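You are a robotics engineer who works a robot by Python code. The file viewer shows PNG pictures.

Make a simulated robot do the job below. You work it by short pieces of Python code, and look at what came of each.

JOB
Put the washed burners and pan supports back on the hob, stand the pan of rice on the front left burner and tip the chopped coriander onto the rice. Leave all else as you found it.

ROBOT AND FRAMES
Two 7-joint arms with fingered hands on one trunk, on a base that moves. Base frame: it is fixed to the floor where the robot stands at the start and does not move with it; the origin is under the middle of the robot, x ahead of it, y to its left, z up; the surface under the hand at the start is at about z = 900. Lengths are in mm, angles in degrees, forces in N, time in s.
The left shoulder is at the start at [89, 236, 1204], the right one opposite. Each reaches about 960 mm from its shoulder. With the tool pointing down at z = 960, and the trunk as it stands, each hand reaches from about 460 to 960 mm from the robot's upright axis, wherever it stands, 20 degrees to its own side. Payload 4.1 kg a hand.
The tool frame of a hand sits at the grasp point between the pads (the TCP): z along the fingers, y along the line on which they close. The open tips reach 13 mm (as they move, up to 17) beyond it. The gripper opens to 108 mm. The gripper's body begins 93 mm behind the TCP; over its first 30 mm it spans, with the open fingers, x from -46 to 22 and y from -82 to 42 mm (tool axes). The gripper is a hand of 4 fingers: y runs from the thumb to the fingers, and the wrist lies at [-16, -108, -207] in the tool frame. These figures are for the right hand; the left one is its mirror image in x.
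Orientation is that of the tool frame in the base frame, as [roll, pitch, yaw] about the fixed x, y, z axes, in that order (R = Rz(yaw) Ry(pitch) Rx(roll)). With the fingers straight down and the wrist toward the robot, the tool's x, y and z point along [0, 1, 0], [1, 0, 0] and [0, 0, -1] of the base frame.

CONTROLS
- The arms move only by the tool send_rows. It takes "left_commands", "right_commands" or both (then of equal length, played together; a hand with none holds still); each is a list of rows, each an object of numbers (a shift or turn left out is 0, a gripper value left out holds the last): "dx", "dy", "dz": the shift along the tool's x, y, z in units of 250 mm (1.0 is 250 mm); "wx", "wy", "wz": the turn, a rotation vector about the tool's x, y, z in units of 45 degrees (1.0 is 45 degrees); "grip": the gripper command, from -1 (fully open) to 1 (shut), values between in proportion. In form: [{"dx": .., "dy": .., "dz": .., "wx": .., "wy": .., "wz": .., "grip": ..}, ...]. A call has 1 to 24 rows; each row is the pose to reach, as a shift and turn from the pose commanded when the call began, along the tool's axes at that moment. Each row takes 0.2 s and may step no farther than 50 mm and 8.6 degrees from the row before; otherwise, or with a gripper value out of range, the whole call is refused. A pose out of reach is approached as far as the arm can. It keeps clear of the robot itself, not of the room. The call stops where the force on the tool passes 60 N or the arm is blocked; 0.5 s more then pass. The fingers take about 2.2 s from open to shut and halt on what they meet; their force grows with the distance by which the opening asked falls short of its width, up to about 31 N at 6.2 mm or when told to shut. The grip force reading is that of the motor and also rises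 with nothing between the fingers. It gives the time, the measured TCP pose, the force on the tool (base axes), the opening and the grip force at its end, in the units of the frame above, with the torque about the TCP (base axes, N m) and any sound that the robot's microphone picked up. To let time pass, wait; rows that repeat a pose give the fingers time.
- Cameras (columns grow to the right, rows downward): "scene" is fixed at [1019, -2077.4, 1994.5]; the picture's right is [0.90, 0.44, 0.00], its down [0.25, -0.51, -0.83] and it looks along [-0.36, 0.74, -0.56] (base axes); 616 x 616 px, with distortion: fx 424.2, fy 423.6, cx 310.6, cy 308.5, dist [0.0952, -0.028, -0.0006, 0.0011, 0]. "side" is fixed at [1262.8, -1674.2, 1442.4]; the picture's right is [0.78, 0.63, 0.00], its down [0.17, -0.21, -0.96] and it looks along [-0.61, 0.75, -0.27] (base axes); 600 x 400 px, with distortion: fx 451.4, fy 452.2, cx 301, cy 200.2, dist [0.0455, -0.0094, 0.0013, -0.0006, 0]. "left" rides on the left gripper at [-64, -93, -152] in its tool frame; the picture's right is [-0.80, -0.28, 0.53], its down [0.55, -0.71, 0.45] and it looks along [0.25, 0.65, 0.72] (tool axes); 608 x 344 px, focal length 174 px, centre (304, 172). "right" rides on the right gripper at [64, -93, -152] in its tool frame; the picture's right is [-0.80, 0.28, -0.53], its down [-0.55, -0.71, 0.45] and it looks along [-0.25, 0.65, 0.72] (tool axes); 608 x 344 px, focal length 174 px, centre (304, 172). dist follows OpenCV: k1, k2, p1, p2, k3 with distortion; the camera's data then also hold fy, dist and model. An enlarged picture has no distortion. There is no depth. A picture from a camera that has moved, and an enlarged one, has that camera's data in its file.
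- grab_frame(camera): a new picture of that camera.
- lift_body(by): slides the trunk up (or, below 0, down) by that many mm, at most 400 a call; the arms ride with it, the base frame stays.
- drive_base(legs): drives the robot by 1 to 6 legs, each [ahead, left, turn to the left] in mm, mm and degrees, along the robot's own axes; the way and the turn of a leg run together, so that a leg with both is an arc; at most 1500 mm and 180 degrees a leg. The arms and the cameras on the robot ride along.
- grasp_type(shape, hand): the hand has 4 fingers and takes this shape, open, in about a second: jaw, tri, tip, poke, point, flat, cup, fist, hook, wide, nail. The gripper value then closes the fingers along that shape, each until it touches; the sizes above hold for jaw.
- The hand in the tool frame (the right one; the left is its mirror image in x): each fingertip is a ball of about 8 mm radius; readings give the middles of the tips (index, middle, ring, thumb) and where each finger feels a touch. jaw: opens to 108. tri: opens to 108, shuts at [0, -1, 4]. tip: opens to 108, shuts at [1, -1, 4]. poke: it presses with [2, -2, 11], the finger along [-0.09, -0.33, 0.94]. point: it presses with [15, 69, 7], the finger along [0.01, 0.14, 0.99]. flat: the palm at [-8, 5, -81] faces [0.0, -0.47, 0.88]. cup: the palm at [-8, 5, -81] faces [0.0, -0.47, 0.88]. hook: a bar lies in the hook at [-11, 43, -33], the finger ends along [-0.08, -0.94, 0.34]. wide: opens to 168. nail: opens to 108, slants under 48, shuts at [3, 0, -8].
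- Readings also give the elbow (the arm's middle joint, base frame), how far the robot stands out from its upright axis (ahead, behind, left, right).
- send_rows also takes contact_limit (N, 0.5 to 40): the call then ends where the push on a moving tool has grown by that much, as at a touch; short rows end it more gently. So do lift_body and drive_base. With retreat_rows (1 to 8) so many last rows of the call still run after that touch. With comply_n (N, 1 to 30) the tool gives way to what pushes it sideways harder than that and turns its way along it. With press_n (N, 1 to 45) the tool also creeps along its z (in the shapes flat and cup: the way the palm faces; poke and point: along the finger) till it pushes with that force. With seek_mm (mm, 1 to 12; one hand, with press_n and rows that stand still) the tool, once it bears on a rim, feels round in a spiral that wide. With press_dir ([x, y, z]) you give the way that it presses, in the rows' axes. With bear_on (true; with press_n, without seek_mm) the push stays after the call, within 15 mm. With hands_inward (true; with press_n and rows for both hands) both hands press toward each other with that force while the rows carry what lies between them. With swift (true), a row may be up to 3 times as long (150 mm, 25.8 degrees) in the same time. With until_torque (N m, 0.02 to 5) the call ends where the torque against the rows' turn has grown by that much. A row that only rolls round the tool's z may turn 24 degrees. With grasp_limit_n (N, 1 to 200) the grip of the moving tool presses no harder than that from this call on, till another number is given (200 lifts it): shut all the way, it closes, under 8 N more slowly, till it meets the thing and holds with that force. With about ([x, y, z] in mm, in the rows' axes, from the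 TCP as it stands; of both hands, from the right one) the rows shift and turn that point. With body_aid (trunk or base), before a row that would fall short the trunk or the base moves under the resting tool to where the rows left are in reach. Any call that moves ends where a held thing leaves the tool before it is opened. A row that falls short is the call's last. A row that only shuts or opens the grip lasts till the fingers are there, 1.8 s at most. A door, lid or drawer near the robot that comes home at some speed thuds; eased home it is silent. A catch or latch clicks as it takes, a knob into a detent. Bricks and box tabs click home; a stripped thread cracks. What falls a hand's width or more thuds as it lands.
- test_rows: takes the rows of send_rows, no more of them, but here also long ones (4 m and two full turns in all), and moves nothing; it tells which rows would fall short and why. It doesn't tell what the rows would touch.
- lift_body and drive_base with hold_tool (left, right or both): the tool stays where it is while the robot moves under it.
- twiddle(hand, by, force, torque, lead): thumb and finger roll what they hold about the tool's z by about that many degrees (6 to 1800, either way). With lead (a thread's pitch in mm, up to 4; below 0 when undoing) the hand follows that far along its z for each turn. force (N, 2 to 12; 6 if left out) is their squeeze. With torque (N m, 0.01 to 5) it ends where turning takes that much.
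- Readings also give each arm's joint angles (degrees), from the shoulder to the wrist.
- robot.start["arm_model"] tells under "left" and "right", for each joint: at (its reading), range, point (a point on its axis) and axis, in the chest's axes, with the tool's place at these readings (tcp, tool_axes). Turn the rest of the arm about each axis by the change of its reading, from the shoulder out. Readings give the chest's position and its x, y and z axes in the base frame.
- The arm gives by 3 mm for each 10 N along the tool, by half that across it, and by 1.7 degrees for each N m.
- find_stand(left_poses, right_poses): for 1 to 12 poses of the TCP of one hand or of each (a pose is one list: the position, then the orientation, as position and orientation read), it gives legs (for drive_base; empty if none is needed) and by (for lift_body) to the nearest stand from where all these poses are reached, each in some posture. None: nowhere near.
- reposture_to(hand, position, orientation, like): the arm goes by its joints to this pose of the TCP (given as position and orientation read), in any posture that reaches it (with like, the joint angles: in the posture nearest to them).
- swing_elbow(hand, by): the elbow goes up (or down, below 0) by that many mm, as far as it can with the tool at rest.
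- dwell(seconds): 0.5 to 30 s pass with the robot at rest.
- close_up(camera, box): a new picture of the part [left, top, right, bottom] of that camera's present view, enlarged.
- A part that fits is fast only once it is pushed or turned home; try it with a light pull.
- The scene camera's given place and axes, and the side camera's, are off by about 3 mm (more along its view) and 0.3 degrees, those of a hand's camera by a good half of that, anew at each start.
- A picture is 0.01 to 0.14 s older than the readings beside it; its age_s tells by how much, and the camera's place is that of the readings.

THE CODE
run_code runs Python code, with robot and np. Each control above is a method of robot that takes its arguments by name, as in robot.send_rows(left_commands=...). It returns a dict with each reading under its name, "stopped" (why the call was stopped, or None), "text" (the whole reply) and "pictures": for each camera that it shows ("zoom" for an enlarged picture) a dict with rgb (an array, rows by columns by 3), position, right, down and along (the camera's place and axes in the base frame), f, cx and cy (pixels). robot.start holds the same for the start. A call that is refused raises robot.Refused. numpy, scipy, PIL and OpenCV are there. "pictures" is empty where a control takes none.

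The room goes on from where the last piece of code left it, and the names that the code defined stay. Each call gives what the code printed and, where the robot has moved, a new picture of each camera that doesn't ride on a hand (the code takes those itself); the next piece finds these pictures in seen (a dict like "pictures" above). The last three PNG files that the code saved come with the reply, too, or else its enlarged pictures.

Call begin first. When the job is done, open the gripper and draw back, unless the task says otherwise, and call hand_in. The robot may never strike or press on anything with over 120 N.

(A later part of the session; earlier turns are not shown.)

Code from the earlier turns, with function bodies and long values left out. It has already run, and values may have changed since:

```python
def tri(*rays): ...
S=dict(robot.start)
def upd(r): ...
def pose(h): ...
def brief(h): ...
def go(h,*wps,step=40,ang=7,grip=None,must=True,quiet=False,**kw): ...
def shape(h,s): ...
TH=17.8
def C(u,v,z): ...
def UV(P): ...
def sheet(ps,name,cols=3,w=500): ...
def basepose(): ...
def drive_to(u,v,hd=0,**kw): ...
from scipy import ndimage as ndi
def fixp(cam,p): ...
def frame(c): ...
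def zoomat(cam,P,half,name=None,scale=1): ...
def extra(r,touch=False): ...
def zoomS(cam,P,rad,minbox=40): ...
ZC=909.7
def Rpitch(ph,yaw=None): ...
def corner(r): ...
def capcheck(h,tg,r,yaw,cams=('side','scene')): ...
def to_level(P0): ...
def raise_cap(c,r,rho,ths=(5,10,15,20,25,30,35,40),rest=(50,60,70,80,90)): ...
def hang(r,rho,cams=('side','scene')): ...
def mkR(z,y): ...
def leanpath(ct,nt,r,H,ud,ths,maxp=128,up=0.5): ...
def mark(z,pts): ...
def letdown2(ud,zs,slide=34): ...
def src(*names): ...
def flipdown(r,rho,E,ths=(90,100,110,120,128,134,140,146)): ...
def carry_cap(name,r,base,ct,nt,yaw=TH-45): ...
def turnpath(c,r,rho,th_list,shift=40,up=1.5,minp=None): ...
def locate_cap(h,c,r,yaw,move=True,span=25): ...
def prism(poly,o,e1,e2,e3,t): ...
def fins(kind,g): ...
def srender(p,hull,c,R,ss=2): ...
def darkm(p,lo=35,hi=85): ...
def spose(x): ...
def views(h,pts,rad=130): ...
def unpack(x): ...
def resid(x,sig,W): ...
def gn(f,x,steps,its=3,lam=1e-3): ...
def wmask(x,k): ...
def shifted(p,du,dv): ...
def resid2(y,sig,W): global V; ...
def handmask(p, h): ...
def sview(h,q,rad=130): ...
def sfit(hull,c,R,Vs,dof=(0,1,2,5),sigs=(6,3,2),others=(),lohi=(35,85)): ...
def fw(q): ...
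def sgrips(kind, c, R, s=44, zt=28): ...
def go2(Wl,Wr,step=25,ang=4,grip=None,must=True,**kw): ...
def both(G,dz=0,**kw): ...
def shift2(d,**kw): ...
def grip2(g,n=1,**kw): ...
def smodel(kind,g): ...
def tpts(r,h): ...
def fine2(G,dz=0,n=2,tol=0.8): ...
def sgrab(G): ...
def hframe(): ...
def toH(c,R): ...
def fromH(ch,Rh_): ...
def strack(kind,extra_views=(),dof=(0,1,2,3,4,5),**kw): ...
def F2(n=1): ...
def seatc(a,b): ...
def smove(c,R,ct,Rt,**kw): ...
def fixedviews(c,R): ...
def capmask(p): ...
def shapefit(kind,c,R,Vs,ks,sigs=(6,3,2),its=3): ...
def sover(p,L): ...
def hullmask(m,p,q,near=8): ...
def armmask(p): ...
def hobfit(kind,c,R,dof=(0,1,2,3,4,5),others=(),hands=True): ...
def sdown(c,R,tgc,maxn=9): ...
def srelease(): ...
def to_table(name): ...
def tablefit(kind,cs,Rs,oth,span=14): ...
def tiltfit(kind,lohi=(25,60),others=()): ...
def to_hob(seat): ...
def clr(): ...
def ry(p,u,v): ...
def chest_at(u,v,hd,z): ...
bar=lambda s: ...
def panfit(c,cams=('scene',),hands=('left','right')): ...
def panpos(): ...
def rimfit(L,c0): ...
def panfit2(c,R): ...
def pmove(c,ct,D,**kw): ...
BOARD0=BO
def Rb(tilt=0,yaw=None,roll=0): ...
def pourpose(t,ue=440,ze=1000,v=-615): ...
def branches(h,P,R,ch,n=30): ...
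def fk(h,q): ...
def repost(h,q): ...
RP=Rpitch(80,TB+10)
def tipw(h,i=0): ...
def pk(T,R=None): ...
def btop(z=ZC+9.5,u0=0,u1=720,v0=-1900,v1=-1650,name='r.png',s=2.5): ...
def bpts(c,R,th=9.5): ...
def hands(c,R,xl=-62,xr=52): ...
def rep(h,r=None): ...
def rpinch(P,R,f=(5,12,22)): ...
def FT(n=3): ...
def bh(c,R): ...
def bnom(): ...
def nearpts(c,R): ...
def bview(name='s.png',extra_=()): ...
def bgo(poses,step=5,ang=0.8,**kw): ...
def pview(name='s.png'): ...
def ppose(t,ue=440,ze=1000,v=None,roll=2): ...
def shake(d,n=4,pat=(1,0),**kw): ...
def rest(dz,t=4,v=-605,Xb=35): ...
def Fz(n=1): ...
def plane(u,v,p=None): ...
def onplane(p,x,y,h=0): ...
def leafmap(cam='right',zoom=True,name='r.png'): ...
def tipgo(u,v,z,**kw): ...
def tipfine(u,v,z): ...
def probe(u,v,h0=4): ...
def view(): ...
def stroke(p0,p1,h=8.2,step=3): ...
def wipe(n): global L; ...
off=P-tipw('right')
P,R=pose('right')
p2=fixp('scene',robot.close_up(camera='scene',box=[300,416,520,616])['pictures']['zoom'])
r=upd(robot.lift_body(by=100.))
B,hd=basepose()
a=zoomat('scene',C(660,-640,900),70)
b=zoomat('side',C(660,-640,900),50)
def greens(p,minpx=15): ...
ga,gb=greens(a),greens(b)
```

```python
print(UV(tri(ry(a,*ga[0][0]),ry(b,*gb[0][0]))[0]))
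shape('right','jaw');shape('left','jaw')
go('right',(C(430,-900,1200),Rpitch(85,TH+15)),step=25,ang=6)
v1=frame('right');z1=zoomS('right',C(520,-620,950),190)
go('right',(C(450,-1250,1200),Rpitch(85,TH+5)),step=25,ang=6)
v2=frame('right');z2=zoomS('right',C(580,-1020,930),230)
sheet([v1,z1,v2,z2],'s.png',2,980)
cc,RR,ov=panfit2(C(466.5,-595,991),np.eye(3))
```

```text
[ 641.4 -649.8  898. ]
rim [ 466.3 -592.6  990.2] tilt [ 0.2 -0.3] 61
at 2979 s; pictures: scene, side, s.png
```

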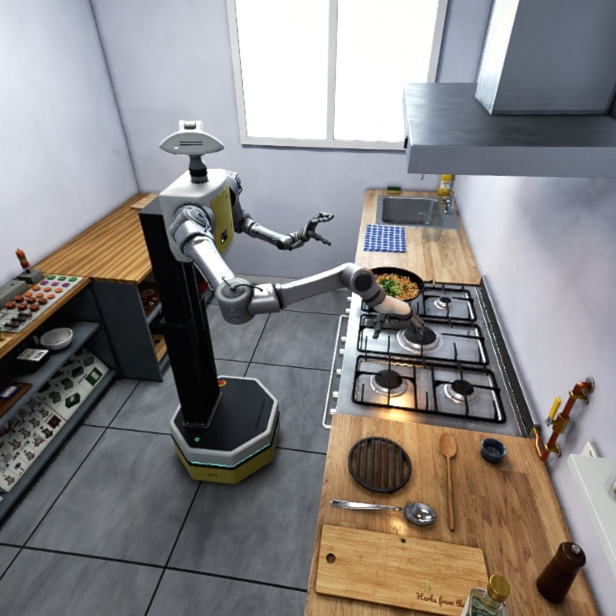

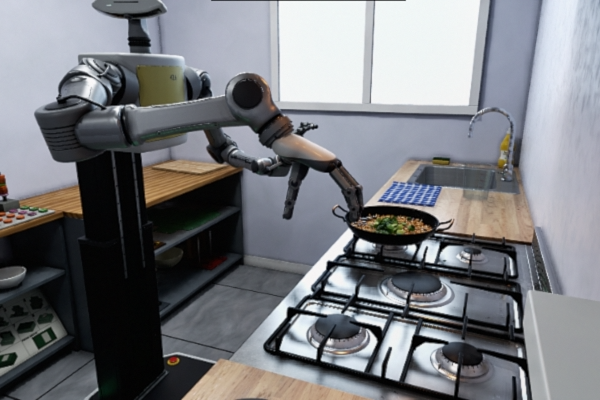

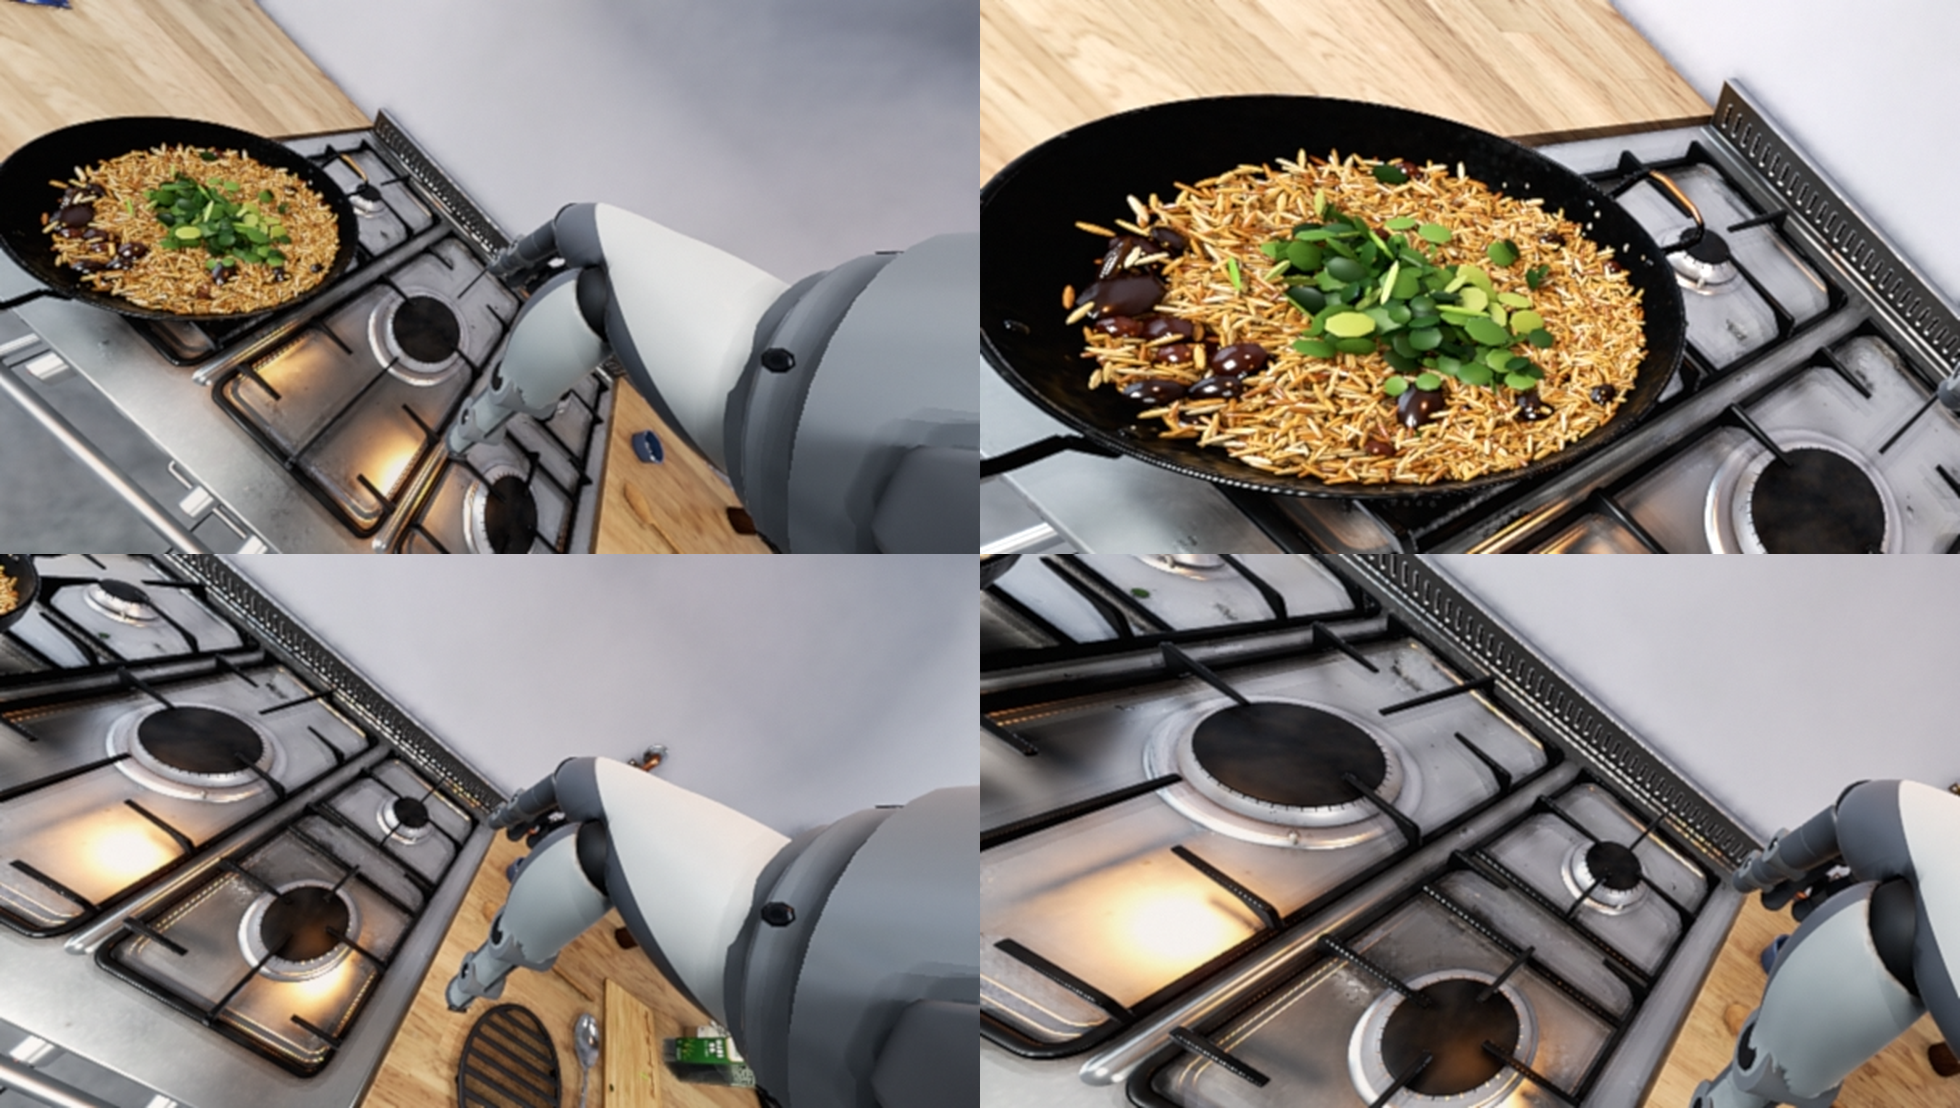

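```python
go('right',(C(230,-1040,1200),Rpitch(40,TH+10)),step=25,ang=6)
grip2(-1,n=2)
drive_to(-450,-800,0)
robot.dwell(seconds=3)
s0=robot.start['pictures']
sheet([s0['scene'],frame('scene'),s0['side'],frame('side')],'s.png',2,950)
sheet([zoomat('scene',C(590,-880,930),420),zoomat('side',C(590,-880,930),290)],'p.png',2,980)
print(S['left_grip_width'],S['right_grip_width'],UV(pose('left')[0]),UV(pose('right')[0]))
```

```text
base [-454.8 -799.3] 0.5
104.8 105.5 [  56.4 -539.2 1198. ] [  118.  -1030.6  1197.1]
at 2987 s; pictures: scene, side, s.png, p.png
```

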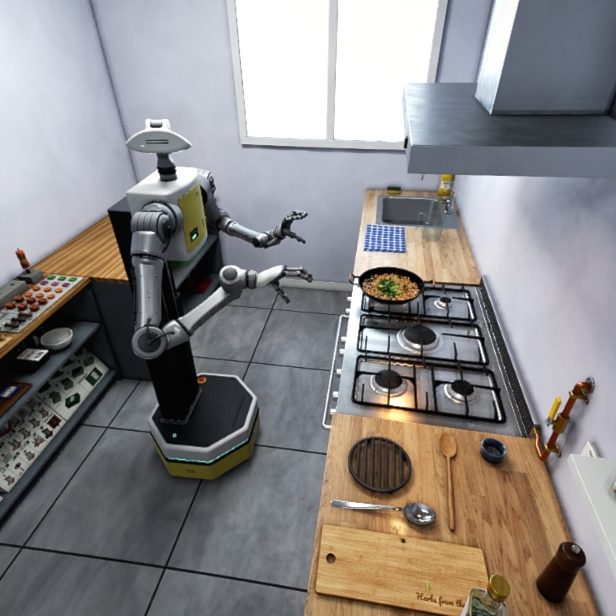

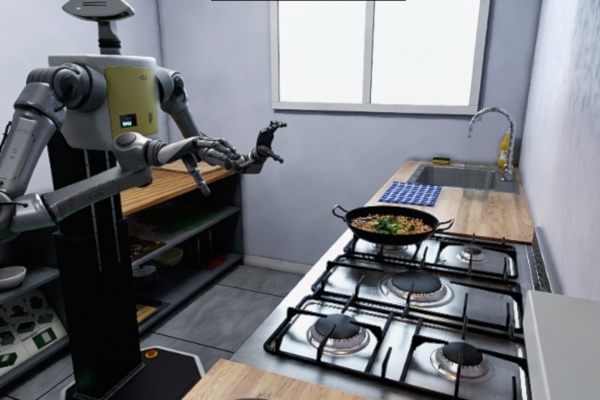

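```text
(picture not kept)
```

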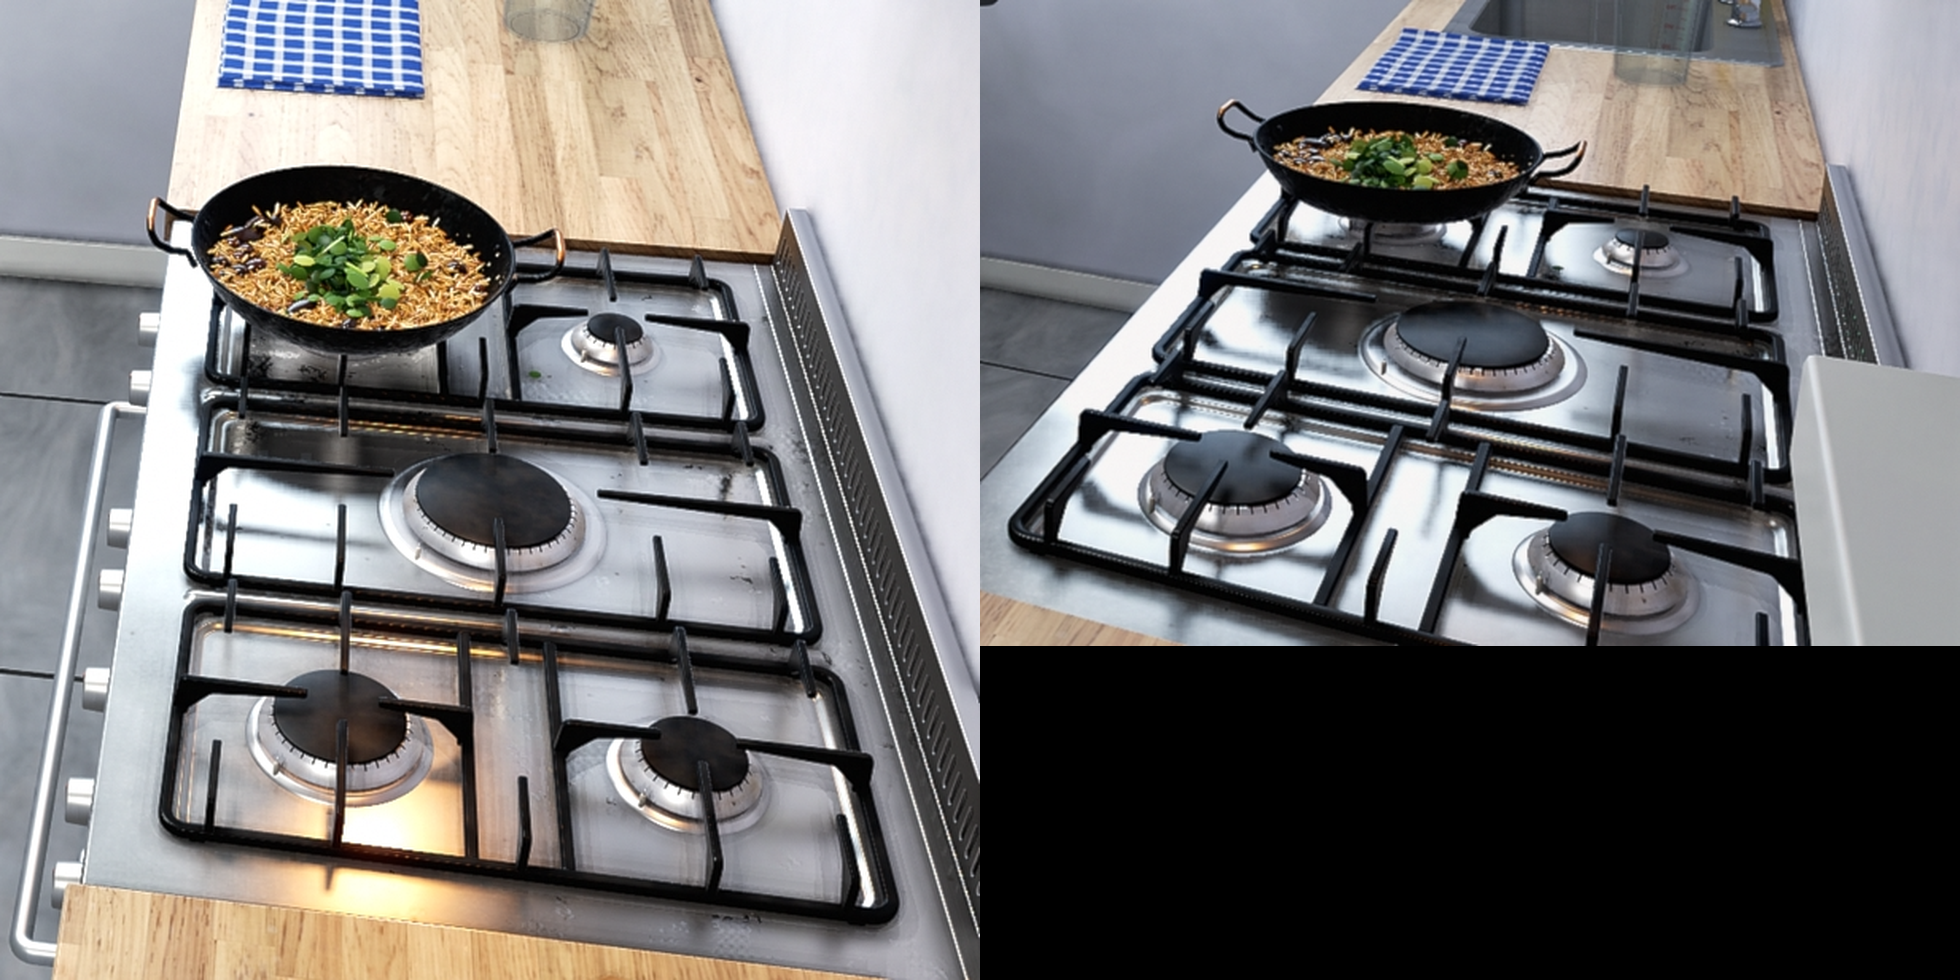

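Request:
hand_in()

```text
Handed in.
```

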